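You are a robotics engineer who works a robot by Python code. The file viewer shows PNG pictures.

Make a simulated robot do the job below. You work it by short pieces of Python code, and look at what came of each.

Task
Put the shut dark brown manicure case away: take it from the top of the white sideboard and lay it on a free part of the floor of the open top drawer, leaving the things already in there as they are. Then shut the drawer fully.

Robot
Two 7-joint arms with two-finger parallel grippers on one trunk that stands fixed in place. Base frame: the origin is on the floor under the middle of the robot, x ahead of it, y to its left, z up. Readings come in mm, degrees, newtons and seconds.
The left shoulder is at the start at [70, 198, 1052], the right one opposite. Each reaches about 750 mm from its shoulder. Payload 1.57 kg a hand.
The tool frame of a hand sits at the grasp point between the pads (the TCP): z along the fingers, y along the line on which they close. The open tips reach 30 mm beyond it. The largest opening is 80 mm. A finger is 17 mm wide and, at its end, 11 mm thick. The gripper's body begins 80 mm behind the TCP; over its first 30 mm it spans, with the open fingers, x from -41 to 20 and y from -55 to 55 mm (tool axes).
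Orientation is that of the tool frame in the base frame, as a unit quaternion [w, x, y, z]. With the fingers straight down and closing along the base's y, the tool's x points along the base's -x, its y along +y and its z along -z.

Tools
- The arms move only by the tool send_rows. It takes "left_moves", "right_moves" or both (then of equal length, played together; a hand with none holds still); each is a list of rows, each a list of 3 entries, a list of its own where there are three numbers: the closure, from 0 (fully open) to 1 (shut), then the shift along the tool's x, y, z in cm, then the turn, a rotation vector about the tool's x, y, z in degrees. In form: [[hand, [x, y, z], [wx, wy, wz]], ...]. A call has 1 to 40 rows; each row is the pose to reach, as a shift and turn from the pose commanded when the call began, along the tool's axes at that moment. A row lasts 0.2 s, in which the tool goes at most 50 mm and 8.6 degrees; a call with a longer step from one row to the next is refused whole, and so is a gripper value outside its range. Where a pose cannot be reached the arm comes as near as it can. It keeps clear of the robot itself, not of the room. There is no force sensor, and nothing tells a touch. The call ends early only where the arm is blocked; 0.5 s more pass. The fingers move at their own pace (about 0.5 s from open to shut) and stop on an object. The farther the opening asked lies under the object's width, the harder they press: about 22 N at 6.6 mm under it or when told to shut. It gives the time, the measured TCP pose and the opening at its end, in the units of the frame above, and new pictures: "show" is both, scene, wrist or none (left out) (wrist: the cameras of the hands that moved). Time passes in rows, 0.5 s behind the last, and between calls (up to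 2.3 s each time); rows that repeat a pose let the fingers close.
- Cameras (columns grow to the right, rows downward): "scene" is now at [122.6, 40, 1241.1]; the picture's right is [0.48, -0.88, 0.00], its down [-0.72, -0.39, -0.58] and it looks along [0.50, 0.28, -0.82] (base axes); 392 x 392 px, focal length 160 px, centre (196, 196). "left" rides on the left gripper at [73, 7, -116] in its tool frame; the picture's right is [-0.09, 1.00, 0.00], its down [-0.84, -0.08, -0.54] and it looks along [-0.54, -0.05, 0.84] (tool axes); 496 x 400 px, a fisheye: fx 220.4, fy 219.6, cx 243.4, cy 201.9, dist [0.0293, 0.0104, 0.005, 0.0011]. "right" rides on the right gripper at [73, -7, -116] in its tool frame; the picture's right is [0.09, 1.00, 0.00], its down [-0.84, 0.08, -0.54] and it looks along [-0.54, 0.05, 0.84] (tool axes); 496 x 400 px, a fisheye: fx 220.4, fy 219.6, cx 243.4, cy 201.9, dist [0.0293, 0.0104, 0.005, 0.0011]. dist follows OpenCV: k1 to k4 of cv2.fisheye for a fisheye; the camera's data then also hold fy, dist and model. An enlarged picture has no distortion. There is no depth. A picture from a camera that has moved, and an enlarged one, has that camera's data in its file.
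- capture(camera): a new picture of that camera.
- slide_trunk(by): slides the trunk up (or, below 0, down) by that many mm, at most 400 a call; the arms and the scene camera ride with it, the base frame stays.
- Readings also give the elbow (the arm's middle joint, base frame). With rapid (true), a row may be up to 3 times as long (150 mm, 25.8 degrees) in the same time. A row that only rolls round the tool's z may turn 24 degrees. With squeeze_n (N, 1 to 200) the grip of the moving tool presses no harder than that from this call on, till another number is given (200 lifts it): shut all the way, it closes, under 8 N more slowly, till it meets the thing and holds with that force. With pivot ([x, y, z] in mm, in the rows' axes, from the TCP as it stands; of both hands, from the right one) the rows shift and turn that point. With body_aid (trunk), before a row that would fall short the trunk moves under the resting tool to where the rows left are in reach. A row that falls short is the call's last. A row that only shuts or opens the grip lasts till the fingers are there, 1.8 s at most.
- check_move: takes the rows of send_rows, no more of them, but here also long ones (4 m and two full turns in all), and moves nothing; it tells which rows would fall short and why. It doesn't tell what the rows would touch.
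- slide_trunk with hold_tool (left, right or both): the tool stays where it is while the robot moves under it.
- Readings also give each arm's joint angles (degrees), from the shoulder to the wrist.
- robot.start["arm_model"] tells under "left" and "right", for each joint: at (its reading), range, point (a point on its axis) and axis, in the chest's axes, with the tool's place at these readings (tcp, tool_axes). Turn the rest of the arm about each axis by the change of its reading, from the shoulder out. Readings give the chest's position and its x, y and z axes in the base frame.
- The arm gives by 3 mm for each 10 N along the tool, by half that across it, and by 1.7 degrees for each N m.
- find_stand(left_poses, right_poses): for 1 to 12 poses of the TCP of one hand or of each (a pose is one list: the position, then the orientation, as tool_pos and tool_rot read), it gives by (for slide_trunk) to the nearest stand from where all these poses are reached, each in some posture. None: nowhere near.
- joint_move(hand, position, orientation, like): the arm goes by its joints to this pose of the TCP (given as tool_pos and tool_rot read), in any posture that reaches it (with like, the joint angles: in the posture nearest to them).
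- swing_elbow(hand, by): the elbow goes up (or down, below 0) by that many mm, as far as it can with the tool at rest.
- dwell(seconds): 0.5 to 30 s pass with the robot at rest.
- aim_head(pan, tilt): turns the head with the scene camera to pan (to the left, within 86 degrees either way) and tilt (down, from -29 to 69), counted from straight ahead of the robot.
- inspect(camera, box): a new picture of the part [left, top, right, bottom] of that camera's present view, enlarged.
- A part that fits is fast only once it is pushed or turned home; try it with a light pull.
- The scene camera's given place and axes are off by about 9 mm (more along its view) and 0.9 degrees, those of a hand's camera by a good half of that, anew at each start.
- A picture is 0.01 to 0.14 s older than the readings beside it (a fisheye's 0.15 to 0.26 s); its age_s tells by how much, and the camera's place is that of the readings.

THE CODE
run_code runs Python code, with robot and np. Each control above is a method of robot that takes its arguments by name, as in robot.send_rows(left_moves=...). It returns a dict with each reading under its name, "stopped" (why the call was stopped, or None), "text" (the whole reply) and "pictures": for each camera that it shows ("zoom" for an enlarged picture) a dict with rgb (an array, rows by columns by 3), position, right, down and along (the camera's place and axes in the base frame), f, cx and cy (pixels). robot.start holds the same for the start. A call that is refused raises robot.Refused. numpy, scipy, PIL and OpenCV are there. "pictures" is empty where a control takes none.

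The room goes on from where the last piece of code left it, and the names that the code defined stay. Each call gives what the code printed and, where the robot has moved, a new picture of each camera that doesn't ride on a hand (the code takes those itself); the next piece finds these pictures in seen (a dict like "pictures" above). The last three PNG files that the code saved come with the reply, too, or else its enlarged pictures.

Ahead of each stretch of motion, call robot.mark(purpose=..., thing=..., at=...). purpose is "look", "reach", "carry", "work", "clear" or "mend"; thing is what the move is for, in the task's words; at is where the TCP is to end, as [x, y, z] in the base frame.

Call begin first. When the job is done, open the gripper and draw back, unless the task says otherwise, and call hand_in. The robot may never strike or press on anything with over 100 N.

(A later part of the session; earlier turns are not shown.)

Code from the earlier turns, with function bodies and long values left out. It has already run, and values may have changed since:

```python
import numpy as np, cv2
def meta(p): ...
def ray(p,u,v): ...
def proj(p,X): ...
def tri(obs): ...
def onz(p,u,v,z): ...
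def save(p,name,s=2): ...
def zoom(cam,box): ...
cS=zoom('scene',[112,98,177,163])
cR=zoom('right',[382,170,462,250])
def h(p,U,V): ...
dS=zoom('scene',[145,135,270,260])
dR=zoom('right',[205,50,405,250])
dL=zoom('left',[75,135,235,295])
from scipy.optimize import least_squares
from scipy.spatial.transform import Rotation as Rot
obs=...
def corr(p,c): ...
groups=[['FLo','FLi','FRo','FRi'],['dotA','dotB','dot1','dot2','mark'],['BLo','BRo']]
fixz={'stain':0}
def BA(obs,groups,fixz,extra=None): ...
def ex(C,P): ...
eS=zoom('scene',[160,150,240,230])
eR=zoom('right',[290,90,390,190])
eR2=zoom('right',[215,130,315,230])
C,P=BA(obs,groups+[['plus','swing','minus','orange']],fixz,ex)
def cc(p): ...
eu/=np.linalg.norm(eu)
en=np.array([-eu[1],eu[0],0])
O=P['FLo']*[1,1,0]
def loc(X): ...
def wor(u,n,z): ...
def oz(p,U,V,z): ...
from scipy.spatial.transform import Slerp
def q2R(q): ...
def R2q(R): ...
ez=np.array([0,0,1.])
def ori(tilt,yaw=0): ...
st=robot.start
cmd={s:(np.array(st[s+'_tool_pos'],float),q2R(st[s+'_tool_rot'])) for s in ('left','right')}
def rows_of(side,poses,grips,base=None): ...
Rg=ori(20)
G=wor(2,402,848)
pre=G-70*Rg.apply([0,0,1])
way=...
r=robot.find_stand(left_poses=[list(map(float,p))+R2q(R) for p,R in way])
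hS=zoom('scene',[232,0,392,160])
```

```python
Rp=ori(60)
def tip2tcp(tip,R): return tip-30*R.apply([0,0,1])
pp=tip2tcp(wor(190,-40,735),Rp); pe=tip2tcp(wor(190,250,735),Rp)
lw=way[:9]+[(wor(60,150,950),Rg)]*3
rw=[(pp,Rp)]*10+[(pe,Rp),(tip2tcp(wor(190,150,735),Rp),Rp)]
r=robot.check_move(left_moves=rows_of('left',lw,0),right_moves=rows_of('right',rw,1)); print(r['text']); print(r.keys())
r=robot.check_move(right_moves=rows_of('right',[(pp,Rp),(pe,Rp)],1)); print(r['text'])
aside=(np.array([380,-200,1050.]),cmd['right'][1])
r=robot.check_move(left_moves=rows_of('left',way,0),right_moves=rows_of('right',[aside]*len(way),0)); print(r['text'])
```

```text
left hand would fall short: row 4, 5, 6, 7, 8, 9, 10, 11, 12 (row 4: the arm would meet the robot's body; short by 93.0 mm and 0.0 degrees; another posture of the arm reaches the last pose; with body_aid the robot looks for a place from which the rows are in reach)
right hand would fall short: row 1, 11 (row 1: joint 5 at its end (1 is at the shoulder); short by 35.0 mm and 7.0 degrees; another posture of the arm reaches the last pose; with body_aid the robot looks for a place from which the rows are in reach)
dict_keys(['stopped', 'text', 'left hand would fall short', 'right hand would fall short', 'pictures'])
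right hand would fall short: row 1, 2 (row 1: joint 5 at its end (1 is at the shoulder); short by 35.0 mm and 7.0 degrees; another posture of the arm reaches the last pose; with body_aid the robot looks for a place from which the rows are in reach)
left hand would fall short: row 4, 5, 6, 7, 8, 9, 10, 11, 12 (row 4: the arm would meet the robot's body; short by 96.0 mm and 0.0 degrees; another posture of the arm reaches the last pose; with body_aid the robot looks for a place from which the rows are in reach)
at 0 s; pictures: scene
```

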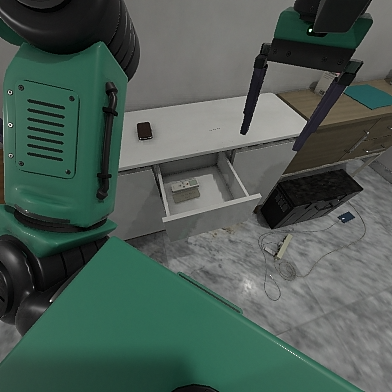

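```python
AM=robot.start['arm_model']; chest0=np.array(st['chest position']); CA=np.array(st['chest axes']).T
def fk(side,q,dz=0):
    m=AM[side]; R=np.eye(3); t=np.zeros(3); pts=[]
    for i in range(7):
        a=np.array(m['axis'][i]); a/=np.linalg.norm(a); p=np.array(m['point'][i])
        pts.append(R@p+t)
        Ri=Rot.from_rotvec(a*np.radians(q[i]-m['at'][i])).as_matrix()
        t=R@(p-Ri@p)+t; R=R@Ri
    T=R@np.array(m['tcp'])+t; Rt=R@np.array(m['tool_axes']).T
    W=lambda x: CA@x+chest0+[0,0,dz]
    return W(T),Rot.from_matrix(CA@Rt),np.array([W(p) for p in pts])
def ik(side,p,R,q0,dz=0,w=0.002,fix=None):
    rg=np.array(AM[side]['range'])
    def f(q):
        T,Rt,pts=fk(side,q,dz)
        r=np.r_[T-p,np.degrees((R.inv()*Rt).as_rotvec())*3,w*(q-q0)]
        if fix is not None: r=np.r_[r,fix(q,pts)]
        return r
    s=least_squares(f,np.clip(q0,rg[:,0]+.01,rg[:,1]-.01),bounds=(rg[:,0],rg[:,1]))
    return s.x,np.linalg.norm(s.fun[:6])
qL=np.array(st['left_joint angles']); qR=np.array(st['right_joint angles'])
print(fk('left',qL)[0],fk('right',qR)[0])
q=qL.copy(); prev=cmd['left']
for p,R in way:
    sl=Slerp([0,1],Rot.concatenate([prev[1],R]))
    for s in np.linspace(0,1,7)[1:]:
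        q,e=ik('left',prev[0]+(p-prev[0])*s,sl(s),q,w=0.02)
    prev=(p,R); pts=fk('left',q)[2]
    print(np.round(p),np.round(q),round(e,1),'elbow',np.round(pts[3]),'wrist',np.round(pts[5]))
rng=np.random.default_rng(0)
def sols(side,p,R,n=40,dz=0):
    rg=np.array(AM[side]['range']); out=[]
    for _ in range(n):
        q,e=ik(side,p,R,rng.uniform(rg[:,0],rg[:,1]),dz)
        if e<0.5: out.append(q)
    out.sort(key=lambda q:q[2])
    for q in out: print('   ',np.round(q),'elbow',np.round(fk(side,q,dz)[2][3]))
    return out
for i in (0,6):
    print('pose',i); sols('left',*way[i],n=30)
```

```text
[ 178.66488216  516.44814848 1046.58405089] [ 386.85053141   35.64843969 1107.70741507]
[529. 506. 914.] [103.  -4.  96.  78.  86.  70. 150.] 0.0 elbow [ 316.  206. 1105.] wrist [ 479.  455. 1111.]
[546. 523. 848.] [ 95.   2. 100.  69.  90.  64. 153.] 0.0 elbow [ 318.  235. 1071.] wrist [ 496.  472. 1045.]
[538. 515. 890.] [100.  -1.  97.  74.  88.  68. 151.] 0.0 elbow [ 318.  219. 1092.] wrist [ 487.  464. 1087.]
[509. 276. 890.] [144. -23. 147. 110.  51.  38. 172.] 13.9 elbow [ 229.  114. 1228.] wrist [ 456.  245. 1089.]
[531. 156. 850.] [129. -23. 147.  93.  60.  53. 172.] 75.3 elbow [ 268.  114. 1184.] wrist [ 517.  211. 1055.]
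[559. 184. 730.] [109. -23. 147.  85.  70.  35. 172.] 44.0 elbow [ 301.  114. 1108.] wrist [523. 196. 929.]
[569. 195. 638.] [ 93. -23. 147.  76.  78.  20. 172.] 22.6 elbow [ 307.  114. 1043.] wrist [510. 175. 833.]
[559. 184. 730.] [109. -23. 147.  85.  70.  35. 172.] 44.0 elbow [ 301.  114. 1108.] wrist [523. 196. 929.]
[495. 163. 830.] [129. -23. 147.  97.  59.  54. 172.] 81.2 elbow [ 268.  114. 1184.] wrist [ 502.  222. 1038.]
[326.  91. 830.] [150. -23. 147. 144.  77.  63. 109.] 180.4 elbow [ 207.  114. 1245.] wrist [ 325.  293. 1039.]
[326.  91. 745.] [103. -23. 147. 144. 133.  98.  57.] 197.3 elbow [ 306.  114. 1081.] wrist [231. 330. 893.]
[527. 294. 745.] [107. -23. 147. 108. 149.  40.  76.] 54.2 elbow [ 303.  114. 1099.] wrist [412. 309. 907.]
pose 0
    [ 108.   65. -103.   51.  -96.   80. -149.] elbow [ 196.  413. 1085.]
    [ 103.   65.  -95.   51. -100.   81. -149.] elbow [ 197.  413. 1078.]
    [ 66.  62. -46.  76.  57. -96.  49.] elbow [ 202.  408. 1014.]
    [  64.   56.  -21.   56. -141.   98. -157.] elbow [ 214.  399. 1010.]
    [  56.   36.   -5.   68.   17. -108.   29.] elbow [254. 342. 959.]
    [  56.   32.   -0.   67.   11. -108.   26.] elbow [262. 330. 958.]
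    [ -43.  131.    7.   54.  -49.   60. -154.] elbow [ 204.  384. 1157.]
    [ -60.  117.   54.   51.  -84.   74. -149.] elbow [ 196.  409. 1105.]
    [-66. 113.  66.  78.  83. -78.  56.] elbow [ 184.  419. 1090.]
    [ 88.  -0.  71.  52. -75. -84.  -4.] elbow [ 320.  224. 1052.]
    [ 83.  -1.  72.  78. 111.  88. 153.] elbow [ 320.  218. 1030.]
    [ 83.  -1.  72.  78. 110.  88. 153.] elbow [ 320.  218. 1030.]
    [100.  -1.  94.  51. -98. -73.  -5.] elbow [ 318.  219. 1092.]
    [110.  -3. 104.  78.  78.  64. 151.] elbow [ 309.  212. 1130.]
    [117.   0. 113.  77.  66.  58. 154.] elbow [ 297.  224. 1157.]
    [129.  10. 129.  73.  40.  49. 165.] elbow [ 269.  263. 1192.]
    [133.  16. 136.  71.  27.  47. 172.] elbow [ 255.  284. 1199.]
    [ 123.    7.  140.   58. -151.  -53.    7.] elbow [ 289.  245. 1168.]
pose 6
    [  87.   12. -147.   44.  -69.   44. -102.] elbow [ 316.  236. 1016.]
    [  88.   17. -139.   71.   80.  -47.  113.] elbow [ 314.  253. 1021.]
    [  87.   18. -137.   71.   79.  -48.  112.] elbow [ 313.  256. 1018.]
    [  85.   19. -133.   71.   76.  -50.  112.] elbow [ 310.  262. 1011.]
    [  84.   20. -131.   71.   74.  -52.  111.] elbow [ 309.  265. 1007.]
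    [  77.   24. -120.   70.   66.  -58.  108.] elbow [300. 276. 986.]
    [  77.   20. -114.   44. -100.   56. -100.] elbow [304. 261. 985.]
    [  74.   25. -114.   70.   62.  -60.  107.] elbow [295. 280. 975.]
    [  73.   22. -105.   44. -108.   59. -101.] elbow [300. 265. 976.]
    [ 63.  26. -96.  68.  51. -68. 101.] elbow [280. 283. 942.]
    [ 51.  23. -74.  65.  36. -75.  92.] elbow [261. 270. 905.]
    [ 50.  23. -73.  65.  36. -75.  92.] elbow [261. 270. 905.]
    [ 37.   9. -40.  59.   9. -80.  76.] elbow [237. 218. 865.]
    [ 36.   8. -39.  59.   8. -80.  75.] elbow [236. 215. 864.]
    [ 34.  -2. -22.  55.  -8. -79.  66.] elbow [231. 179. 859.]
    [ 34.  -7. -12.  53. -17. -77.  62.] elbow [230. 160. 861.]
    [ 34. -10.  -7.  51. -22. -76.  60.] elbow [230. 150. 864.]
    [ 34. -12.  -4.  51. -25. -75.  58.] elbow [231. 144. 866.]
    [  33.   -1.    2.   61.  164.   79. -135.] elbow [230. 194. 858.]
    [  33.   -1.    2.   61.  164.   79. -135.] elbow [230. 194. 858.]
    [ 39. -23.  21.  47. -47. -68.  51.] elbow [237. 109. 886.]
    [  93.  -21.  147.   66.   42.   24. -151.] elbow [ 310.  121. 1043.]
at 0 s; pictures: none, as the robot has not moved
```

```python
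def chk(lw,rw=None,show=True):
    kw=dict(left_moves=rows_of('left',lw,0)) if lw else {}
    if rw: kw['right_moves']=rows_of('right',rw,0)
    r=robot.check_move(**kw)
    return r['text'].replace('; with body_aid the robot looks for a place from which the rows are in reach','')
def sim(side,way,q,prev,dz=0,n=6):
    for p,R in way:
        sl=Slerp([0,1],Rot.concatenate([prev[1],R]))
        for s in np.linspace(0,1,n+1)[1:]:
            q,e=ik(side,prev[0]+(p-prev[0])*s,sl(s),q,dz,w=0.02)
        prev=(p,R); pts=fk(side,q,dz)[2]
        print('  ',np.round(p),np.round(q),round(e,1),'elbow',np.round(pts[3]),'wrist',np.round(pts[5]))
    return q
for tilt in (20,30):
  for yaw,(u0,n0) in ((-90,(200,120)),(-90,(170,105)),(-45,(220,130))):
    Rg=ori(tilt); G=wor(2,402,848); pre=G-70*Rg.apply([0,0,1]); Rd=ori(tilt,yaw)
    w=[(pre,Rg),(G,Rg),(wor(2,390,885),Rg),(wor(70,260,885),ori(tilt,yaw/2)),(wor(u0-15,n0,850),Rd),(wor(u0,n0,740),Rd),(wor(u0,n0,638),Rd)]
    print(tilt,yaw,u0,n0,chk(w))
    print('   aside:',chk(w,[aside]*len(w)))
    if tilt==20: sim('left',w,qL,cmd['left'])
```

```text
20 -90 200 120 left hand would fall short: row 5, 6, 7 (row 5: the arm would meet the robot's body; short by 72.0 mm and 18.0 degrees; another posture of the arm reaches the last pose)
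   aside: left hand would fall short: row 5, 6, 7 (row 5: the arm would meet the robot's body; short by 72.0 mm and 18.0 degrees; another posture of the arm reaches the last pose)
   [529. 506. 914.] [103.  -4.  96.  78.  86.  70. 150.] 0.0 elbow [ 316.  206. 1105.] wrist [ 479.  455. 1111.]
   [546. 523. 848.] [ 95.   2. 100.  69.  90.  64. 153.] 0.0 elbow [ 318.  235. 1071.] wrist [ 496.  472. 1045.]
   [538. 515. 885.] [100.  -1.  98.  74.  88.  68. 151.] 0.0 elbow [ 318.  219. 1090.] wrist [ 487.  464. 1082.]
   [494. 375. 885.] [120. -23. 117. 111.  90.  65.  94.] 0.0 elbow [ 284.  123. 1161.] wrist [ 423.  374. 1082.]
   [477. 194. 850.] [137. -23. 147. 116.  77.  59.  65.] 19.2 elbow [ 248.  114. 1209.] wrist [ 443.  270. 1048.]
   [488. 184. 740.] [115. -23. 147. 106.  94.  56.  57.] 24.4 elbow [ 294.  114. 1130.] wrist [461. 264. 935.]
   [488. 184. 638.] [ 96. -23. 147.  95. 110.  49.  50.] 15.0 elbow [ 307.  114. 1052.] wrist [452. 252. 832.]
20 -90 170 105 left hand would fall short: row 5, 6, 7 (row 5: the arm would meet the robot's body; short by 68.0 mm and 17.0 degrees; another posture of the arm reaches the last pose)
   aside: left hand would fall short: row 5, 6, 7 (row 5: the arm would meet the robot's body; short by 68.0 mm and 17.0 degrees; another posture of the arm reaches the last pose)
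   [529. 506. 914.] [103.  -4.  96.  78.  86.  70. 150.] 0.0 elbow [ 316.  206. 1105.] wrist [ 479.  455. 1111.]
   [546. 523. 848.] [ 95.   2. 100.  69.  90.  64. 153.] 0.0 elbow [ 318.  235. 1071.] wrist [ 496.  472. 1045.]
   [538. 515. 885.] [100.  -1.  98.  74.  88.  68. 151.] 0.0 elbow [ 318.  219. 1090.] wrist [ 487.  464. 1082.]
   [494. 375. 885.] [120. -23. 117. 111.  90.  65.  94.] 0.0 elbow [ 284.  123. 1161.] wrist [ 423.  374. 1082.]
   [446. 205. 850.] [141. -23. 147. 124.  78.  59.  58.] 19.8 elbow [ 236.  114. 1221.] wrist [ 409.  282. 1047.]
   [456. 194. 740.] [117. -23. 147. 114.  97.  58.  49.] 28.2 elbow [ 292.  114. 1137.] wrist [430. 282. 934.]
   [456. 194. 638.] [ 96. -23. 147. 101. 114.  53.  43.] 20.6 elbow [ 307.  114. 1054.] wrist [424. 271. 831.]
20 -45 220 130 left hand would fall short: row 5, 6, 7 (row 5: the arm would meet the robot's body; short by 123.0 mm and 14.0 degrees; another posture of the arm reaches the last pose)
   aside: left hand would fall short: row 5, 6, 7 (row 5: the arm would meet the robot's body; short by 123.0 mm and 14.0 degrees; another posture of the arm reaches the last pose)
   [529. 506. 914.] [103.  -4.  96.  78.  86.  70. 150.] 0.0 elbow [ 316.  206. 1105.] wrist [ 479.  455. 1111.]
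   [546. 523. 848.] [ 95.   2. 100.  69.  90.  64. 153.] 0.0 elbow [ 318.  235. 1071.] wrist [ 496.  472. 1045.]
   [538. 515. 885.] [100.  -1.  98.  74.  88.  68. 151.] 0.0 elbow [ 318.  219. 1090.] wrist [ 487.  464. 1082.]
   [494. 375. 885.] [129. -23. 127. 113.  81.  50. 121.] 0.0 elbow [ 267.  121. 1188.] wrist [ 428.  347. 1082.]
   [499. 187. 850.] [135. -23. 147. 106.  68.  54. 121.] 49.9 elbow [ 254.  114. 1202.] wrist [ 477.  246. 1057.]
   [509. 177. 740.] [114. -23. 147.  95.  80.  46. 118.] 52.6 elbow [ 296.  114. 1126.] wrist [500. 230. 943.]
   [509. 177. 638.] [ 95. -23. 147.  85.  95.  36. 111.] 41.5 elbow [ 307.  114. 1049.] wrist [490. 213. 836.]
30 -90 200 120 left hand would fall short: row 5, 6, 7 (row 5: the arm would meet the robot's body; short by 81.0 mm and 20.0 degrees; another posture of the arm reaches the last pose)
   aside: left hand would fall short: row 5, 6, 7 (row 5: the arm would meet the robot's body; short by 81.0 mm and 20.0 degrees; another posture of the arm reaches the last pose)
30 -90 170 105 left hand would fall short: row 5, 6, 7 (row 5: the arm would meet the robot's body; short by 71.0 mm and 18.0 degrees; another posture of the arm reaches the last pose)
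   aside: left hand would fall short: row 5, 6, 7 (row 5: the arm would meet the robot's body; short by 71.0 mm and 18.0 degrees; another posture of the arm reaches the last pose)
30 -45 220 130 left hand would fall short: row 5, 6, 7 (row 5: the arm would meet the robot's body; short by 177.0 mm and 21.0 degrees; another posture of the arm reaches the last pose)
   aside: left hand would fall short: row 5, 6, 7 (row 5: the arm would meet the robot's body; short by 177.0 mm and 21.0 degrees; another posture of the arm reaches the last pose)
at 0 s; pictures: scene
```

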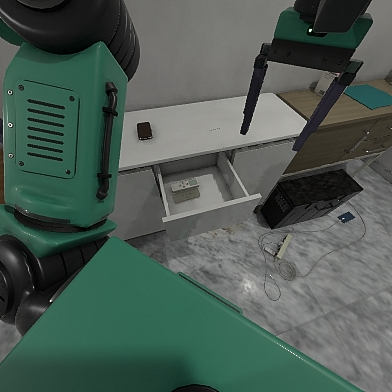

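```python
def flip(R): return R*Rot.from_euler('z',180,degrees=True)
def scan(side,p,R,seed,dz=0,j3s=range(-140,141,20),lim=True):
    rg=np.array(AM[side]['range']); out=[]
    for j3 in j3s:
        best=None
        for sd in seed:
            def f(x):
                q=np.r_[x[:2],j3,x[2:]]; T,Rt,_=fk(side,q,dz)
                return np.r_[T-p,np.degrees((R.inv()*Rt).as_rotvec())*3]
            lo=np.delete(rg[:,0],2);hi=np.delete(rg[:,1],2)
            s=least_squares(f,np.clip(np.delete(np.array(sd,float),2),lo+.1,hi-.1),bounds=(lo,hi),max_nfev=60)
            if np.linalg.norm(s.fun)<0.5:
                q=np.r_[s.x[:2],j3,s.x[2:]]; out.append(q); print('     ',np.round(q).astype(int),'el',np.round(fk(side,q,dz)[2][3]).astype(int)); break
    return out
Rg=ori(20)
keys={'pre':(wor(2,378,914),Rg),'G':(wor(2,402,848),Rg),'mid':(wor(110,250,880),Rg),'over':(wor(250,115,850),Rg),'in':(wor(250,130,740),Rg),'place':(wor(250,150,638),Rg),
 'push0':(tip2tcp(wor(150,-25,740),ori(20)),ori(20)),'push0b':(tip2tcp(wor(150,-25,740),ori(35)),ori(35)),'push1':(tip2tcp(wor(150,248,740),ori(35)),ori(35))}
for k,(p,R) in keys.items():
    print(k,np.round(p),'present branch, camera far'); scan('left',p,flip(R),[[60,0,0,90,130,90,0],[30,0,0,110,150,90,90]],j3s=range(-60,81,10))
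```

```text
pre [529. 506. 914.] present branch, camera far
      [ 62  18  40  71 150 106 -10] el [284 293 961]
      [ 67  10  50  74 136 102 -17] el [300 263 974]
      [ 74   4  60  76 124  96 -22] el [312 238 996]
      [ 81  -1  70  77 112  89 -26] el [ 319  220 1024]
      [ 90  -4  80  78 102  82 -29] el [ 322  209 1055]
G [546. 523. 848.] present branch, camera far
      [ 57  22  40  59 157  94  -5] el [271 308 949]
      [ 61  16  50  62 145  92 -11] el [285 286 955]
      [ 67  10  60  65 133  88 -16] el [298 265 970]
      [ 73   6  70  66 122  83 -21] el [309 249 990]
      [ 80   3  80  68 111  78 -24] el [ 316  238 1015]
mid [516. 339. 880.] present branch, camera far
      [ 51 -19  40 105 129 107 -10] el [271 134 915]
over [520. 145. 850.] present branch, camera far
in [531. 156. 740.] present branch, camera far
      [ 27  -8   0  90 158 102  40] el [207 164 844]
      [ 26 -20  10  93 144  98  31] el [198 117 851]
place [545. 170. 638.] present branch, camera far
      [ 27  -4   0  70 162  83  46] el [207 182 842]
      [ 26 -12  10  73 153  81  40] el [201 152 842]
      [ 26 -20  20  75 143  77  33] el [199 122 850]
push0 [343. 109. 768.] present branch, camera far
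push0b [338. 104. 765.] present branch, camera far
push1 [531. 298. 765.] present branch, camera far
      [ 18   3  10 104 161  92  29] el [174 217 824]
      [ 19 -12  20 106 149  86  17] el [177 156 829]
at 0 s; pictures: none, as the robot has not moved
```

```python
for k,(p,R) in keys.items():
    print(k,np.round(p),'N, camera near'); scan('left',p,R,[[60,30,0,80,20,-90,50],[90,30,0,100,70,-60,110]],j3s=range(-140,81,20))
    print(k,'B2, camera near'); scan('left',p,R,[[90,50,0,60,-100,70,-120]],j3s=range(-140,1,20))
```

```text
pre [529. 506. 914.] N, camera near
      [ 131   62 -140   78   94  -70   56] el [ 185  410 1124]
      [ 118   67 -120   78   85  -77   56] el [ 184  417 1097]
      [ 104   68 -100   78   78  -82   55] el [ 186  420 1075]
      [ 89  68 -80  78  71 -87  54] el [ 189  419 1054]
      [ 75  65 -60  77  64 -92  52] el [ 195  415 1032]
      [ 63  59 -40  76  54 -98  48] el [ 207  404 1005]
      [  55   48  -20   73   37 -104   40] el [229 377 975]
      [  57   32    0   67   10 -108   26] el [263 330 958]
      [  64   18   20   60  -17 -104   12] el [293 282 971]
      [ 73   8  40  55 -42 -97   3] el [ 311  249 1000]
      [ 83   2  60  52 -64 -88  -3] el [ 319  230 1033]
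      [ 93  -1  80  51 -84 -80  -5] el [ 320  220 1068]
pre B2, camera near
      [ 127   60 -140   52  -76   71 -149] el [ 196  404 1120]
      [ 117   63 -120   51  -88   76 -149] el [ 196  410 1100]
      [ 106   65 -100   51  -98   80 -149] el [ 197  413 1083]
      [  94   65  -80   52 -107   85 -150] el [ 198  414 1066]
      [  83   64  -60   53 -117   89 -151] el [ 202  412 1049]
      [  72   61  -40   54 -128   93 -153] el [ 207  408 1030]
      [  63   56  -20   56 -141   98 -157] el [ 215  399 1008]
      [  57   47    0   59 -159  103 -164] el [229 381 984]
G [546. 523. 848.] N, camera near
      [ 118   57 -140   68   98  -60   53] el [ 214  398 1104]
      [ 107   62 -120   69   87  -66   53] el [ 207  407 1078]
      [  94   64 -100   68   78  -72   53] el [ 205  410 1056]
      [ 80  63 -80  68  70 -77  51] el [ 205  409 1034]
      [ 68  61 -60  67  61 -82  48] el [ 209  403 1011]
      [ 58  54 -40  65  49 -88  44] el [217 390 985]
      [ 53  44 -20  62  33 -93  36] el [235 364 960]
      [ 54  31   0  56  10 -95  25] el [261 326 949]
      [ 60  20  20  50 -14 -92  14] el [285 291 960]
      [ 68  12  40  45 -37 -87   7] el [302 267 983]
      [ 77   8  60  42 -58 -80   2] el [ 312  254 1010]
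      [ 85   6  80  40 -79 -73   0] el [ 316  249 1036]
G B2, camera near
      [ 112   56 -140   41  -66   61 -155] el [ 223  394 1090]
      [ 104   59 -120   40  -80   66 -154] el [ 220  398 1075]
      [  95   60 -100   40  -93   70 -153] el [ 218  401 1060]
      [  86   60  -80   41 -105   74 -154] el [ 218  401 1045]
      [  76   59  -60   41 -117   78 -155] el [ 218  400 1030]
      [  68   57  -40   43 -129   82 -157] el [ 220  396 1013]
      [  60   52  -20   45 -143   87 -160] el [224 388 995]
      [  55   45    0   49 -160   91 -166] el [232 374 974]
mid [516. 339. 880.] N, camera near
      [ 132   57 -140  108   86  -71   90] el [ 195  399 1137]
      [ 116   64 -120  108   79  -80   89] el [ 195  411 1098]
      [  99   66 -100  107   73  -86   87] el [ 196  415 1068]
      [ 82  66 -80 107  68 -92  85] el [ 198  414 1040]
      [ 66  62 -60 107  61 -99  82] el [ 202  407 1008]
      [  51   54  -40  105   51 -107   77] el [210 388 966]
      [  49  -13   20   88  -38 -110   17] el [273 153 910]
      [-48 123  40 108  86 -71  90] el [ 195  399 1137]
mid B2, camera near
      [ 131   55 -140   83  -84   70 -114] el [ 205  392 1139]
      [ 118   61 -120   83  -94   78 -114] el [ 204  403 1107]
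      [ 103   63 -100   83 -102   84 -115] el [ 205  409 1079]
      [  89   64  -80   83 -110   90 -116] el [ 206  409 1053]
      [  74   62  -60   84 -117   95 -119] el [ 208  406 1027]
      [  60   57  -40   85 -127  102 -123] el [212 398 996]
      [  49   48  -20   87 -141  109 -130] el [218 378 958]
over [520. 145. 850.] N, camera near
      [ 129   20 -140  106  102  -60  115] el [ 271  265 1188]
      [ 113   32 -120  106   86  -77  117] el [ 282  311 1126]
      [  95   37 -100  105   74  -90  114] el [ 286  327 1067]
      [  77   36  -80  104   62 -102  110] el [ 284  323 1009]
      [  60   29  -60  102   46 -113  101] el [277 296 949]
over B2, camera near
      [ 124   21 -140   81  -71   64  -89] el [ 280  272 1169]
      [ 112   30 -120   81  -88   76  -87] el [ 287  301 1126]
      [  99   34 -100   81 -102   87  -88] el [ 291  316 1082]
      [  85   35  -80   82 -115   97  -91] el [ 290  318 1038]
      [  71   32  -60   83 -130  106  -96] el [287 310 993]
      [  58   25  -40   86 -148  114 -106] el [280 287 946]
in [531. 156. 740.] N, camera near
      [ 109   21 -140   98   83  -55  122] el [ 304  271 1110]
      [  94   31 -120   98   70  -70  119] el [ 297  307 1054]
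      [  78   35 -100   96   59  -82  113] el [ 285  319 1001]
      [ 62  33 -80  95  47 -91 106] el [269 312 950]
      [  46   26  -60   92   32 -100   95] el [250 286 900]
      [  34   12  -40   88   10 -104   80] el [227 231 859]
      [  28   -8  -20   82  -16 -102   62] el [209 155 846]
in B2, camera near
      [ 107   19 -140   73  -80   55  -86] el [ 308  263 1103]
      [  97   27 -120   73  -97   66  -85] el [ 303  291 1065]
      [  84   32 -100   73 -112   76  -88] el [ 296  306 1025]
      [  72   33  -80   75 -125   85  -92] el [285 311 985]
      [  58   31  -60   77 -139   92  -98] el [271 304 945]
      [  46   24  -40   80 -155   99 -107] el [254 283 904]
place [545. 170. 638.] N, camera near
      [  90   17 -140   80   75  -49  122] el [ 314  254 1030]
      [  78   25 -120   79   62  -60  116] el [299 282 989]
      [  65   28 -100   77   50  -70  109] el [280 290 947]
      [ 51  26 -80  75  38 -77 101] el [259 282 908]
      [ 40  19 -60  72  23 -82  91] el [237 257 874]
      [ 31   8 -40  67   6 -84  79] el [218 215 849]
      [ 27  -5 -20  63 -14 -82  67] el [207 165 844]
      [ 28 -18   0  59 -33 -77  57] el [206 119 855]
place B2, camera near
      [  88   14 -140   53  -82   47  -90] el [ 316  242 1024]
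      [  81   20 -120   53 -100   56  -90] el [307 262 999]
      [  72   24 -100   54 -116   63  -93] el [296 275 972]
      [  62   25  -80   56 -131   70  -97] el [282 280 944]
      [  51   24  -60   59 -145   76 -103] el [265 277 914]
      [  41   19  -40   62 -161   81 -111] el [246 262 884]
push0 [343. 109. 768.] N, camera near
      [ 123   24 -140  143   72  -64  160] el [ 281  281 1161]
      [  96   40 -120  142   61  -88  151] el [ 278  339 1059]
      [  71   44 -100  141   52 -103  143] el [257 351 984]
      [  47   41  -80  139   39 -115  133] el [224 341 914]
push0 B2, camera near
      [ 126   16 -140  119  -89   56  -44] el [ 281  249 1179]
      [ 106   32 -120  119 -104   78  -47] el [ 290  312 1099]
      [  86   40 -100  120 -115   93  -52] el [ 279  337 1032]
      [  66   42  -80  122 -126  104  -60] el [259 343 973]
      [  46   39  -60  124 -139  114  -70] el [231 335 916]
push0b [338. 104. 765.] N, camera near
      [  86   29 -120  140   51 -106  161] el [ 299  298 1022]
push0b B2, camera near
      [ 128   -6 -140  118  -90   60  -25] el [ 278  154 1188]
      [ 102   18 -120  119 -112   91  -32] el [ 313  254 1090]
      [  80   29 -100  121 -129  108  -43] el [ 298  294 1006]
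push1 [531. 298. 765.] N, camera near
      [ 107   49 -140  109   51  -65  122] el [ 247  374 1085]
      [  91   55 -120  108   45  -73  114] el [ 233  389 1042]
      [  75   57 -100  107   39  -79  108] el [ 222  393 1005]
      [ 58  56 -80 106  33 -85 102] el [211 388 969]
      [ 42  50 -60 105  25 -90  93] el [200 374 928]
      [ 28  38 -40 102  12 -94  80] el [187 337 878]
      [ 20  17 -20  98  -9 -95  61] el [178 260 833]
      [ 20  -8   0  93 -32 -87  41] el [182 162 830]
      [-59 145  20 110  58 -51 131] el [ 264  333 1138]
push1 B2, camera near
      [ 113   41 -140   88 -110   58  -80] el [ 263  349 1110]
      [ 100   50 -120   89 -120   67  -85] el [ 249  373 1071]
      [  86   54 -100   90 -128   74  -90] el [ 238  385 1036]
      [  71   55  -80   91 -136   80  -95] el [ 227  388 1003]
      [  56   54  -60   92 -144   85 -101] el [216 385 969]
      [  41   48  -40   94 -153   89 -109] el [205 373 931]
at 0 s; pictures: none, as the robot has not moved
```

```python
def segd(P_,a,b):
    t=np.clip((P_-a)@(b-a)/((b-a)@(b-a)),0,1); return np.linalg.norm(P_-a-t*(b-a))
def jpath(q0,q1,n=21):
    T=[fk('left',q0+(q1-q0)*s) for s in np.linspace(0,1,n)]
    Ps=np.array([t[0] for t in T])
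    return max(segd(p,Ps[0],Ps[-1]) for p in Ps),np.linalg.norm(np.diff(Ps,axis=0),axis=1).sum(),Ps,T
import io,contextlib
def qscan(*a,**k):
    with contextlib.redirect_stdout(io.StringIO()): return scan(*a,**k)
for name,p,R in (('pre20',wor(2,378,914),ori(20)),('pre20hi',wor(2,350,990),ori(20)),('t30',wor(2,350,940),ori(30)),('t45',wor(2,330,960),ori(45)),('t60',wor(2,330,980),ori(60)),('t45b',wor(-40,300,980),ori(45,20)),('t70',wor(-40,330,1000),ori(70,20))):
    print(name,np.round(p))
    for q in qscan('left',p,R,[[60,30,0,80,20,-90,50],[90,0,0,100,-70,-60,0]],j3s=range(-60,141,20)):
        if q[5]<0:
            d,l,Ps,T=jpath(qL,q); print('   ',np.round(q).astype(int),'dev',round(d),'len',round(l),'zmax',round(Ps[:,2].max()),'nmax',round(max(loc(x)[1] for x in Ps)))
```

```text
pre20 [529. 506. 914.]
    [ 75  65 -60  77  64 -92  52] dev 595 len 1887 zmax 1614 nmax 394
    [ 63  59 -40  76  54 -98  48] dev 555 len 1751 zmax 1578 nmax 405
    [  55   48  -20   73   37 -104   40] dev 513 len 1601 zmax 1531 nmax 421
    [  57   32    0   67   10 -108   26] dev 472 len 1446 zmax 1475 nmax 446
    [  64   18   20   60  -17 -104   12] dev 435 len 1312 zmax 1421 nmax 469
    [ 73   8  40  55 -42 -97   3] dev 400 len 1198 zmax 1368 nmax 482
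    [ 83   2  60  52 -64 -88  -3] dev 365 len 1098 zmax 1316 nmax 489
    [ 93  -1  80  51 -84 -80  -5] dev 330 len 1008 zmax 1263 nmax 489
    [ 103   -1  100   52 -105  -71   -4] dev 295 len 928 zmax 1210 nmax 484
    [ 113    1  120   54 -126  -62   -1] dev 260 len 858 zmax 1156 nmax 474
    [ 123    7  140   58 -152  -53    7] dev 227 len 805 zmax 1103 nmax 460
pre20hi [509. 487. 990.]
    [  85   66  -60   82   66 -104   53] dev 607 len 1850 zmax 1629 nmax 361
    [  72   60  -40   81   56 -110   49] dev 563 len 1716 zmax 1597 nmax 368
    [  72   15   20   64  -24 -115    8] dev 434 len 1269 zmax 1441 nmax 440
    [  81    4   40   59  -50 -106   -1] dev 396 len 1158 zmax 1389 nmax 455
    [ 91  -2  60  57 -72 -96  -6] dev 361 len 1063 zmax 1337 nmax 462
    [102  -6  80  56 -92 -86  -7] dev 325 len 978 zmax 1286 nmax 463
    [ 113   -6  100   57 -111  -76   -5] dev 291 len 903 zmax 1233 nmax 460
    [ 124   -4  120   60 -133  -67    0] dev 256 len 838 zmax 1178 nmax 454
    [ 135    2  140   64 -157  -59    9] dev 224 len 790 zmax 1119 nmax 442
t30 [509. 487. 940.]
    [ 71  77 -60  99  60 -89  63] dev 585 len 1884 zmax 1600 nmax 358
    [ 55  72 -40  98  55 -93  60] dev 542 len 1757 zmax 1572 nmax 362
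    [  43   61  -20   96   43 -101   53] dev 496 len 1602 zmax 1530 nmax 374
    [  43   36    0   91   14 -110   33] dev 447 len 1406 zmax 1468 nmax 402
    [  54   12   20   83  -21 -107   10] dev 401 len 1236 zmax 1404 nmax 429
    [ 66  -3  40  78 -46 -96  -4] dev 364 len 1110 zmax 1350 nmax 440
    [ 80 -12  60  76 -66 -84 -11] dev 328 len 1008 zmax 1300 nmax 442
    [ 94 -16  80  75 -83 -72 -15] dev 294 len 918 zmax 1251 nmax 440
    [ 108  -16  100   75 -101  -60  -14] dev 259 len 840 zmax 1200 nmax 435
    [ 121  -12  120   77 -121  -48   -9] dev 225 len 775 zmax 1148 nmax 424
    [ 134   -4  140   81 -149  -37    4] dev 193 len 740 zmax 1094 nmax 409
t45 [495. 472. 960.]
    [ 64  86 -60 116  47 -82  76] dev 576 len 1867 zmax 1572 nmax 330
    [ 45  85 -40 116  46 -84  75] dev 535 len 1760 zmax 1553 nmax 333
    [ 28  79 -20 116  42 -88  71] dev 489 len 1632 zmax 1523 nmax 338
    [  28   43    0  110   13 -104   43] dev 424 len 1377 zmax 1459 nmax 362
    [ 44   5  20 102 -27 -99   8] dev 367 len 1150 zmax 1383 nmax 389
    [ 59 -15  40  98 -49 -85 -10] dev 325 len 1010 zmax 1327 nmax 397
    [ 140  -15  140   98 -135  -17   -7] dev 151 len 662 zmax 1083 nmax 363
t60 [495. 472. 980.]
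    [ 56  91 -60 123  29 -77  87] dev 567 len 1831 zmax 1553 nmax 330
    [ 36  92 -40 123  29 -77  87] dev 529 len 1738 zmax 1537 nmax 330
    [ 14  96 -20 123  31 -74  91] dev 492 len 1658 zmax 1516 nmax 330
    [ 16  49   0 118   5 -92  52] dev 411 len 1353 zmax 1451 nmax 349
    [ 36   0  20 111 -31 -84   8] dev 339 len 1074 zmax 1365 nmax 368
    [ 54 -22  40 108 -48 -70 -13] dev 293 len 925 zmax 1308 nmax 370
    [ 158    0  140  117   -3  -13 -161] dev 119 len 451 zmax 1047 nmax 330
t45b [444. 481. 980.]
    [  68   86  -60  120   47 -102   91] dev 579 len 1867 zmax 1576 nmax 308
    [  49   84  -40  120   45 -104   90] dev 537 len 1757 zmax 1558 nmax 311
    [  32   76  -20  119   39 -108   85] dev 489 len 1617 zmax 1527 nmax 319
    [  46    2   20  102  -45 -103   18] dev 360 len 1113 zmax 1381 nmax 377
    [ 61 -18  40 100 -67 -85   5] dev 316 len 975 zmax 1327 nmax 378
t70 [ 466.  502. 1000.]
    [ 55  84 -60 119  15 -98  96] dev 562 len 1802 zmax 1565 nmax 336
    [ 36  81 -40 119  12 -99  93] dev 517 len 1680 zmax 1543 nmax 339
    [  21   70  -20  117    3 -100   83] dev 465 len 1516 zmax 1505 nmax 349
    [ 23  32   0 110 -28 -94  50] dev 392 len 1243 zmax 1432 nmax 365
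    [ 35  -3  20 106 -54 -74  25] dev 329 len 1025 zmax 1360 nmax 368
at 0 s; pictures: none, as the robot has not moved
```

```python
from scipy.optimize import minimize
_m=AM['left']; _A=np.array(_m['axis']); _A/=np.linalg.norm(_A,axis=1)[:,None]; _P=np.array(_m['point'])
def fkv(Q):
    N=len(Q); R=np.tile(np.eye(3),(N,1,1)); t=np.zeros((N,3)); pts=[]
    for i in range(7):
        pts.append(R@_P[i]+t)
        Ri=Rot.from_rotvec(np.radians(Q[:,i]-_m['at'][i])[:,None]*_A[i]).as_matrix()
        t=np.einsum('nij,nj->ni',R,_P[i]-Ri@_P[i])+t; R=R@Ri
    T=R@np.array(_m['tcp'])+t; Rt=CA@R@np.array(_m['tool_axes']).T
    return T@CA.T+chest0,Rt,np.stack(pts,1)@CA.T+chest0
Rg=ori(22); G=wor(2,402,848); pre=G-100*Rg.apply([0,0,1])
ends={int(q[2]):q for q in qscan('left',pre,Rg,[[60,30,0,80,20,-90,50]],j3s=(-70,-50,-30))}
rgL=np.array(_m['range'])
def path(qs,n=14):
    return np.vstack([qs[0]]+[a+(b-a)*np.linspace(0,1,n+1)[1:,None] for a,b in zip(qs[:-1],qs[1:])])
def cost(x,qe,verbose=False):
    Q=path([qL]+list(x.reshape(-1,7))+[qe]); T,Rt,pts=fkv(Q)
    L=np.linalg.norm(np.diff(T,axis=0),axis=1).sum()
    ang=np.degrees((Rot.from_matrix(Rt[:-1]).inv()*Rot.from_matrix(Rt[1:])).magnitude()).sum()
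    jt=np.linalg.norm(np.diff(Q,axis=0),axis=1).sum()
    cam=T+Rt@np.array([73,7,-116.]); tip=T+Rt@np.array([0,0,30.])
    pen=(np.maximum(0,912-tip[:,2])**2).sum()+(np.maximum(0,950-cam[:,2])**2).sum()+(np.maximum(0,960-pts[:,5,2])**2).sum()+(np.maximum(0,880-pts[:,3,2])**2).sum()
    pen+=30*(np.maximum(0,-2-Q[:,1])**2).sum()
    if verbose:
        print('len',round(L),'ang',round(ang),'joint',round(jt),'pen',round(pen),'dev',round(max(segd(p,T[0],T[-1]) for p in T)))
    return L+1.0*ang+0.5*jt+0.05*pen
best={}
for j3,qe in ends.items():
    res_=[]
    for k in range(5):
        x0=(qL+qe)/2+rng.normal(0,20,7)-[30,0,0,0,0,0,0]
        s=minimize(cost,x0,args=(qe,),method='L-BFGS-B',bounds=[(a+6,b-6) for a,b in rgL]); res_.append((s.fun,s.x))
    res_.sort(key=lambda a:a[0]); x=res_[0][1]; best[j3]=x
    print(j3,np.round(qe),'mid',np.round(x),[round(a[0]) for a in res_]); cost(x,qe,True)
    T,Rt,pts=fkv(path([qL,x,qe],4))
    for a,b,c in zip(T,Rt,pts): print('    ',np.round(a),'z',np.round(b[:,2],2),'el',np.round(c[3]),'wr',np.round(c[5]))
```

```text
-70 [ 84.  70. -70.  84.  68. -92.  56.] mid [ -6.  69.  78.  37. 124. -74.  36.] [1471, 1471, 1540, 1540, 1540]
len 902 ang 347 joint 441 pen 10 dev 355
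     [ 179.  516. 1047.] z [ 0.  0. -1.] el [ 251.  231. 1224.] wr [ 178.  516. 1257.]
     [ 164.  732. 1050.] z [-0.52  0.68 -0.52] el [ 296.  302. 1089.] wr [ 274.  589. 1159.]
     [ 225.  851. 1085.] z [-0.22  0.94  0.25] el [242. 363. 973.] wr [ 272.  653. 1032.]
     [ 298.  845. 1076.] z [0.49 0.68 0.55] el [140. 411. 939.] wr [195. 702. 961.]
     [ 319.  744. 1045.] z [0.94 0.06 0.34] el [ 70. 440. 986.] wr [122. 732. 975.]
     [ 440.  646. 1000.] z [ 0.96 -0.27 -0.11] el [111. 437. 989.] wr [ 240.  704. 1022.]
     [504. 559. 964.] z [ 0.74 -0.37 -0.56] el [ 146.  432. 1003.] wr [ 348.  636. 1081.]
     [525. 509. 944.] z [ 0.47 -0.15 -0.87] el [ 170.  427. 1025.] wr [ 426.  540. 1126.]
     [520. 497. 941.] z [ 0.26  0.27 -0.93] el [ 180.  424. 1050.] wr [ 464.  441. 1135.]
-50 [ 70.  66. -50.  83.  60. -97.  53.] mid [ -1.  61.  83.  50. 113. -77.  38.] [1442, 1529, 1529, 1529, 1529]
len 890 ang 347 joint 407 pen 17 dev 339
     [ 179.  516. 1047.] z [ 0.  0. -1.] el [ 251.  231. 1224.] wr [ 178.  516. 1257.]
     [ 155.  720. 1043.] z [-0.54  0.65 -0.53] el [ 299.  294. 1094.] wr [ 268.  582. 1155.]
     [ 204.  836. 1085.] z [-0.28  0.92  0.26] el [255. 350. 974.] wr [ 263.  642. 1031.]
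     [ 284.  830. 1084.] z [0.46 0.67 0.59] el [157. 396. 924.] wr [188. 690. 961.]
     [ 312.  727. 1040.] z [0.95 0.02 0.32] el [ 72. 429. 953.] wr [114. 722. 971.]
     [ 438.  633. 1000.] z [ 0.95 -0.29 -0.12] el [116. 428. 963.] wr [ 238.  693. 1024.]
     [502. 551. 966.] z [ 0.75 -0.36 -0.56] el [151. 425. 981.] wr [ 345.  627. 1083.]
     [523. 507. 944.] z [ 0.48 -0.14 -0.86] el [ 176.  420. 1003.] wr [ 421.  535. 1126.]
     [520. 497. 941.] z [ 0.26  0.27 -0.93] el [ 189.  418. 1027.] wr [ 464.  441. 1135.]
-30 [  58.   58.  -30.   82.   48. -104.   48.] mid [  7.  49.  89.  68.  98. -81.  40.] [1407, 1510, 1510, 1510, 1510]
len 876 ang 345 joint 372 pen 22 dev 313
     [ 179.  516. 1047.] z [ 0.  0. -1.] el [ 251.  231. 1224.] wr [ 178.  516. 1257.]
     [ 140.  701. 1035.] z [-0.56  0.61 -0.55] el [ 302.  282. 1102.] wr [ 258.  572. 1151.]
     [ 173.  810. 1084.] z [-0.36  0.9   0.25] el [272. 330. 981.] wr [ 250.  622. 1031.]
     [ 256.  808. 1092.] z [0.39 0.68 0.62] el [185. 371. 911.] wr [175. 664. 962.]
     [ 294.  711. 1032.] z [0.95 0.07 0.3 ] el [ 88. 405. 911.] wr [ 94. 697. 969.]
     [ 427.  626. 1001.] z [ 0.97 -0.23 -0.11] el [130. 408. 928.] wr [ 224.  673. 1024.]
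     [498. 548. 969.] z [ 0.78 -0.31 -0.54] el [165. 407. 949.] wr [ 333.  613. 1082.]
     [522. 505. 945.] z [ 0.52 -0.12 -0.85] el [190. 404. 973.] wr [ 413.  530. 1123.]
     [520. 497. 941.] z [ 0.26  0.27 -0.93] el [206. 402. 996.] wr [ 464.  441. 1135.]
at 0 s; pictures: none, as the robot has not moved
```

```python
import time
t0=time.time()
best3={}
for j3 in (-50,-30):
    qe=ends[j3]; res_=[]
    for k in range(6):
        x0=np.r_[qL+(qe-qL)/3+rng.normal(0,20,7)-[40,0,0,0,0,0,0],qL+2*(qe-qL)/3+rng.normal(0,20,7)-[40,0,0,0,0,0,0]]
        s=minimize(cost,x0,args=(qe,),method='L-BFGS-B',bounds=[(a+6,b-6) for a,b in rgL]*2,options=dict(maxiter=200)); res_.append((s.fun,s.x))
    res_.sort(key=lambda a:a[0]); x=res_[0][1]; best3[j3]=x
    print(j3,np.round(qe),'mid',np.round(x.reshape(2,7)),[round(a[0]) for a in res_]); cost(x,qe,True)
    T,Rt,pts=fkv(path([qL]+list(x.reshape(2,7))+[qe],3))
    for a,b,c in zip(T,Rt,pts): print('    ',np.round(a),'z',np.round(b[:,2],2),'el',np.round(c[3]),'wr',np.round(c[5]))
print(time.time()-t0)
```

```text
-50 [ 70.  66. -50.  83.  60. -97.  53.] mid [[ 56.  -3.  75. 108.  94.  -9.  44.]
 [  0.  65.  72.  65. 102. -83.  43.]] [1237, 1237, 1237, 1237, 1237, 1237]
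len 686 ang 346 joint 408 pen 30 dev 230
     [ 179.  516. 1047.] z [ 0.  0. -1.] el [ 251.  231. 1224.] wr [ 178.  516. 1257.]
     [ 193.  637. 1048.] z [-0.37  0.59 -0.71] el [ 307.  225. 1131.] wr [ 271.  512. 1198.]
     [ 250.  701. 1083.] z [-0.37  0.93 -0.09] el [ 319.  219. 1023.] wr [ 328.  506. 1101.]
     [ 331.  683. 1087.] z [-0.01  0.88  0.48] el [284. 213. 920.] wr [334. 499. 986.]
     [ 348.  708. 1110.] z [0.4  0.56 0.72] el [215. 308. 879.] wr [265. 590. 958.]
     [ 369.  698. 1099.] z [0.84 0.17 0.51] el [133. 386. 898.] wr [193. 662. 991.]
     [ 366.  665. 1068.] z [ 0.98 -0.18 -0.04] el [ 80. 435. 970.] wr [ 160.  702. 1076.]
     [470. 575. 995.] z [ 0.81 -0.31 -0.5 ] el [128. 431. 978.] wr [ 300.  641. 1100.]
     [513. 512. 952.] z [ 0.52 -0.15 -0.84] el [166. 424. 999.] wr [ 405.  544. 1129.]
     [520. 497. 941.] z [ 0.26  0.27 -0.93] el [ 189.  418. 1027.] wr [ 464.  441. 1135.]
-30 [  58.   58.  -30.   82.   48. -104.   48.] mid [[ 59.  -3.  77. 109.  86. -11.  44.]
 [  8.  54.  76.  77.  91. -84.  44.]] [1215, 1215, 1215, 1215, 1215, 1215]
len 685 ang 343 joint 371 pen 30 dev 224
     [ 179.  516. 1047.] z [ 0.  0. -1.] el [ 251.  231. 1224.] wr [ 178.  516. 1257.]
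     [ 184.  634. 1044.] z [-0.4   0.58 -0.71] el [ 306.  225. 1134.] wr [ 268.  513. 1194.]
     [ 235.  700. 1078.] z [-0.41  0.91 -0.08] el [ 320.  219. 1029.] wr [ 320.  509. 1096.]
     [ 318.  688. 1084.] z [-0.02  0.88  0.48] el [288. 213. 927.] wr [322. 504. 983.]
     [ 332.  707. 1106.] z [0.37 0.6  0.71] el [230. 294. 884.] wr [254. 581. 958.]
     [ 352.  697. 1096.] z [0.8  0.25 0.54] el [156. 364. 884.] wr [183. 643. 983.]
     [ 350.  667. 1063.] z [ 1.   -0.07  0.04] el [ 95. 416. 930.] wr [ 141.  683. 1054.]
     [467. 577. 998.] z [ 0.86 -0.26 -0.44] el [143. 414. 946.] wr [ 286.  631. 1090.]
     [514. 513. 953.] z [ 0.56 -0.14 -0.81] el [181. 408. 969.] wr [ 396.  542. 1124.]
     [520. 497. 941.] z [ 0.26  0.27 -0.93] el [206. 402. 996.] wr [ 464.  441. 1135.]
14.604957818984985
at 0 s; pictures: none, as the robot has not moved
```

```python
def sh(w,dzs):
    if np.isscalar(dzs): dzs=[dzs]*len(w)
    return [(p-ez*d,R) for (p,R),d in zip(w,dzs)]
tilt=22; Rg=ori(tilt); G=wor(2,402,848); pre=G-70*Rg.apply([0,0,1])
for dz in (100,150,200,260):
  for yaw,(u0,n0) in ((-90,(190,115)),(-90,(160,105)),(-45,(220,130)),(0,(250,170))):
    Rd=ori(tilt,yaw)
    w=[(pre,Rg),(G,Rg),(wor(2,390,885),Rg),(wor(60,270,875),ori(tilt,yaw/2)),(wor(u0-15,min(n0,120),830),Rd),(wor(u0,n0,740),Rd),(wor(u0,n0,638),Rd)]
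    d=[min(dz,150)]*3+[dz]*3+[min(dz,150)]
    print(dz,yaw,u0,n0,chk(sh(w,d)))
```

```text
100 -90 190 115 left hand would fall short: row 5, 6, 7 (row 5: the arm would meet the robot's body; short by 73.0 mm and 17.0 degrees; another posture of the arm reaches the last pose)
100 -90 160 105 left hand would fall short: row 5, 6, 7 (row 5: the arm would meet the robot's body; short by 66.0 mm and 16.0 degrees; another posture of the arm reaches the last pose)
100 -45 220 130 left hand would fall short: row 5, 6, 7 (row 5: the arm would meet the robot's body; short by 156.0 mm and 17.0 degrees; another posture of the arm reaches the last pose)
100 0 250 170 left hand would fall short: row 5, 6, 7 (row 5: the arm would meet the robot's body; short by 184.0 mm and 0.0 degrees; another posture of the arm reaches the last pose)
150 -90 190 115 left hand would fall short: row 5, 6, 7 (row 5: the arm would meet the robot's body; short by 66.0 mm and 16.0 degrees; another posture of the arm reaches the last pose)
150 -90 160 105 left hand would fall short: row 5, 6, 7 (row 5: the arm would meet the robot's body; short by 63.0 mm and 16.0 degrees; another posture of the arm reaches the last pose)
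150 -45 220 130 left hand would fall short: row 5, 6, 7 (row 5: the arm would meet the robot's body; short by 160.0 mm and 17.0 degrees; another posture of the arm reaches the last pose)
150 0 250 170 left hand would fall short: row 5, 6, 7 (row 5: the arm would meet the robot's body; short by 181.0 mm and 0.0 degrees; the last pose is in reach with the trunk moved by -150.0 mm)
200 -90 190 115 left hand would fall short: row 5, 6 (row 5: joint 2, 3 at its end (1 is at the shoulder); short by 44.0 mm and 10.0 degrees; another posture of the arm reaches the last pose)
200 -90 160 105 left hand would fall short: row 5, 6 (row 5: joint 2, 3 at its end (1 is at the shoulder); short by 42.0 mm and 10.0 degrees; another posture of the arm reaches the last pose)
200 -45 220 130 left hand would fall short: row 5, 6, 7 (row 5: joint 2, 3 at its end (1 is at the shoulder); short by 129.0 mm and 13.0 degrees; another posture of the arm reaches the last pose)
200 0 250 170 left hand would fall short: row 5, 6, 7 (row 5: joint 2, 3 at its end (1 is at the shoulder); short by 166.0 mm and 0.0 degrees; the last pose is in reach with the trunk moved by -150.0 mm)
260 -90 190 115 every row is in reach
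260 -90 160 105 left hand would fall short: row 5 (row 5: joint 2, 3 at its end (1 is at the shoulder); short by 10.0 mm and 2.0 degrees; another posture of the arm reaches the last pose)
260 -45 220 130 left hand would fall short: row 5, 6, 7 (row 5: joint 2, 3 at its end (1 is at the shoulder); short by 106.0 mm and 11.0 degrees; another posture of the arm reaches the last pose)
260 0 250 170 left hand would fall short: row 5, 6, 7 (row 5: joint 2, 3 at its end (1 is at the shoulder); short by 141.0 mm and 0.0 degrees; the last pose is in reach with the trunk moved by -150.0 mm)
at 0 s; pictures: scene
```

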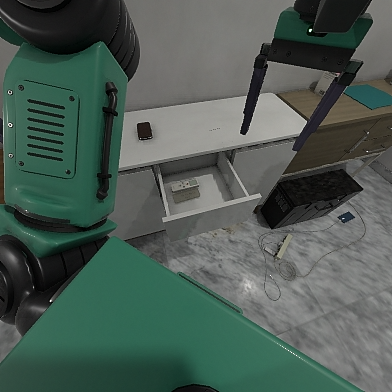

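```python
Rg=ori(22); G=wor(2,402,848); pre=G-90*Rg.apply([0,0,1])
ends={int(q[2]):q for q in qscan('left',pre,Rg,[[60,30,0,80,20,-90,50]],j3s=(-40,-25,-10))}
def cost2(x,qe,verbose=False,wa=1.0):
    Q=path([qL]+list(x.reshape(-1,7))+[qe],10); T,Rt,pts=fkv(Q)
    L=np.linalg.norm(np.diff(T,axis=0),axis=1).sum()
    ang=np.degrees((Rot.from_matrix(Rt[:-1]).inv()*Rot.from_matrix(Rt[1:])).magnitude()).sum()
    jt=np.linalg.norm(np.diff(Q,axis=0),axis=1).sum()
    cam=T+Rt@np.array([73,7,-116.]); tip=T+Rt@np.array([0,0,30.])
    pen=(np.maximum(0,902-tip[:,2])**2).sum()+(np.maximum(0,930-cam[:,2])**2).sum()+(np.maximum(0,950-pts[:,5,2])**2).sum()+(np.maximum(0,860-pts[:,3,2])**2).sum()
    pen+=30*(np.maximum(0,-4-Q[:,1])**2).sum()
    a,b=T[0],T[-1]; t=np.clip((T-a)@(b-a)/((b-a)@(b-a)),0,1); dv=np.linalg.norm(T-a-t[:,None]*(b-a),axis=1)
    if verbose: print('len',round(L),'ang',round(ang),'joint',round(jt),'pen',round(pen),'dev',round(dv.max()))
    return L+wa*ang+0.3*jt+0.05*pen+1.0*np.sqrt((dv**2).mean())
bests={}
for nm in (1,2,3):
  for j3 in (-25,):
    qe=ends[j3]; res_=[]
    for k in range(10 if nm<3 else 6):
        x0=np.concatenate([qL+(qe-qL)*(i+1)/(nm+1)+rng.normal(0,1,7)*[30,20,40,20,70,20,60] for i in range(nm)])
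        s=minimize(cost2,x0,args=(qe,),method='L-BFGS-B',bounds=[(a+6,b-6) for a,b in rgL]*nm,options=dict(maxiter=200)); res_.append((s.fun,s.x))
    res_.sort(key=lambda a:a[0]); x=res_[0][1]; bests[nm]=x
    print(nm,j3,np.round(qe),'mid',np.round(x.reshape(nm,7)),[round(a[0]) for a in res_]); cost2(x,qe,True)
    T,Rt,pts=fkv(path([qL]+list(x.reshape(nm,7))+[qe],2))
    for a,b,c in zip(T,Rt,pts): print('    ',np.round(a),'z',np.round(b[:,2],2),'el',np.round(c[3]),'wr',np.round(c[5]))
```

```text
1 -25 [  55.   54.  -25.   80.   44. -104.   45.] mid [[  4.  41.  94.  82.  94. -85.  41.]] [1487, 1487, 1487, 1487, 1487, 1487, 1565, 1565, 1565, 1565]
len 864 ang 345 joint 372 pen 24 dev 287
     [ 179.  516. 1047.] z [ 0.  0. -1.] el [ 251.  231. 1224.] wr [ 178.  516. 1257.]
     [ 157.  790. 1074.] z [-0.39  0.88  0.27] el [278. 314. 971.] wr [ 239.  605. 1017.]
     [ 267.  684. 1008.] z [0.97 0.08 0.21] el [ 80. 382. 882.] wr [ 62. 668. 964.]
     [494. 532. 952.] z [ 0.78 -0.32 -0.54] el [168. 393. 927.] wr [ 331.  599. 1066.]
     [522. 500. 931.] z [ 0.26  0.27 -0.93] el [212. 394. 985.] wr [ 467.  444. 1126.]
2 -25 [  55.   54.  -25.   80.   44. -104.   45.] mid [[ 40.  -5.  46.  99.  43.  62.  54.]
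 [ 11.  49.  52.  92.  69. -79.  37.]] [1261, 1261, 1261, 1261, 1261, 1261, 1261, 1261, 1261, 1261]
len 702 ang 341 joint 353 pen 65 dev 213
     [ 179.  516. 1047.] z [ 0.  0. -1.] el [ 251.  231. 1224.] wr [ 178.  516. 1257.]
     [ 177.  573. 1070.] z [-0.76  0.43 -0.49] el [ 321.  214. 1049.] wr [ 336.  482. 1172.]
     [ 287.  589. 1031.] z [-0.56  0.74  0.37] el [247. 196. 874.] wr [405. 434. 952.]
     [ 430.  681. 1091.] z [0.55 0.61 0.56] el [184. 311. 858.] wr [314. 552. 973.]
     [445. 608. 998.] z [ 0.93 -0.01 -0.36] el [115. 401. 911.] wr [ 249.  611. 1073.]
     [523. 514. 941.] z [ 0.65 -0.08 -0.76] el [175. 398. 942.] wr [ 387.  531. 1100.]
     [522. 500. 931.] z [ 0.26  0.27 -0.93] el [212. 394. 985.] wr [ 467.  444. 1126.]
3 -25 [  55.   54.  -25.   80.   44. -104.   45.] mid [[ 68.  -4.  69.  73.   7.  85.  51.]
 [ 37.  -4.  49. 105.   0. -25.  33.]
 [ 14.  49.  31. 105.  38. -87.  43.]] [1155, 1155, 1155, 1155, 1155, 1219]
len 613 ang 332 joint 377 pen 65 dev 166
     [ 179.  516. 1047.] z [ 0.  0. -1.] el [ 251.  231. 1224.] wr [ 178.  516. 1257.]
     [ 190.  542. 1054.] z [-0.82  0.19 -0.54] el [ 316.  218. 1103.] wr [ 362.  502. 1168.]
     [ 277.  558. 1027.] z [-0.81  0.46  0.36] el [307. 205. 966.] wr [448. 462. 952.]
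     [ 362.  642. 1079.] z [-0.09  0.8   0.59] el [278. 203. 911.] wr [380. 474. 954.]
     [ 464.  610. 1021.] z [0.64 0.73 0.22] el [237. 201. 864.] wr [330. 455. 974.]
     [ 486.  610. 1025.] z [ 0.87  0.49 -0.09] el [187. 310. 860.] wr [ 304.  508. 1043.]
     [463. 575. 977.] z [ 0.71  0.31 -0.64] el [130. 397. 911.] wr [ 315.  511. 1112.]
     [519. 513. 941.] z [ 0.53  0.19 -0.83] el [180. 395. 942.] wr [ 407.  473. 1115.]
     [522. 500. 931.] z [ 0.26  0.27 -0.93] el [212. 394. 985.] wr [ 467.  444. 1126.]
at 0 s; pictures: none, as the robot has not moved
```

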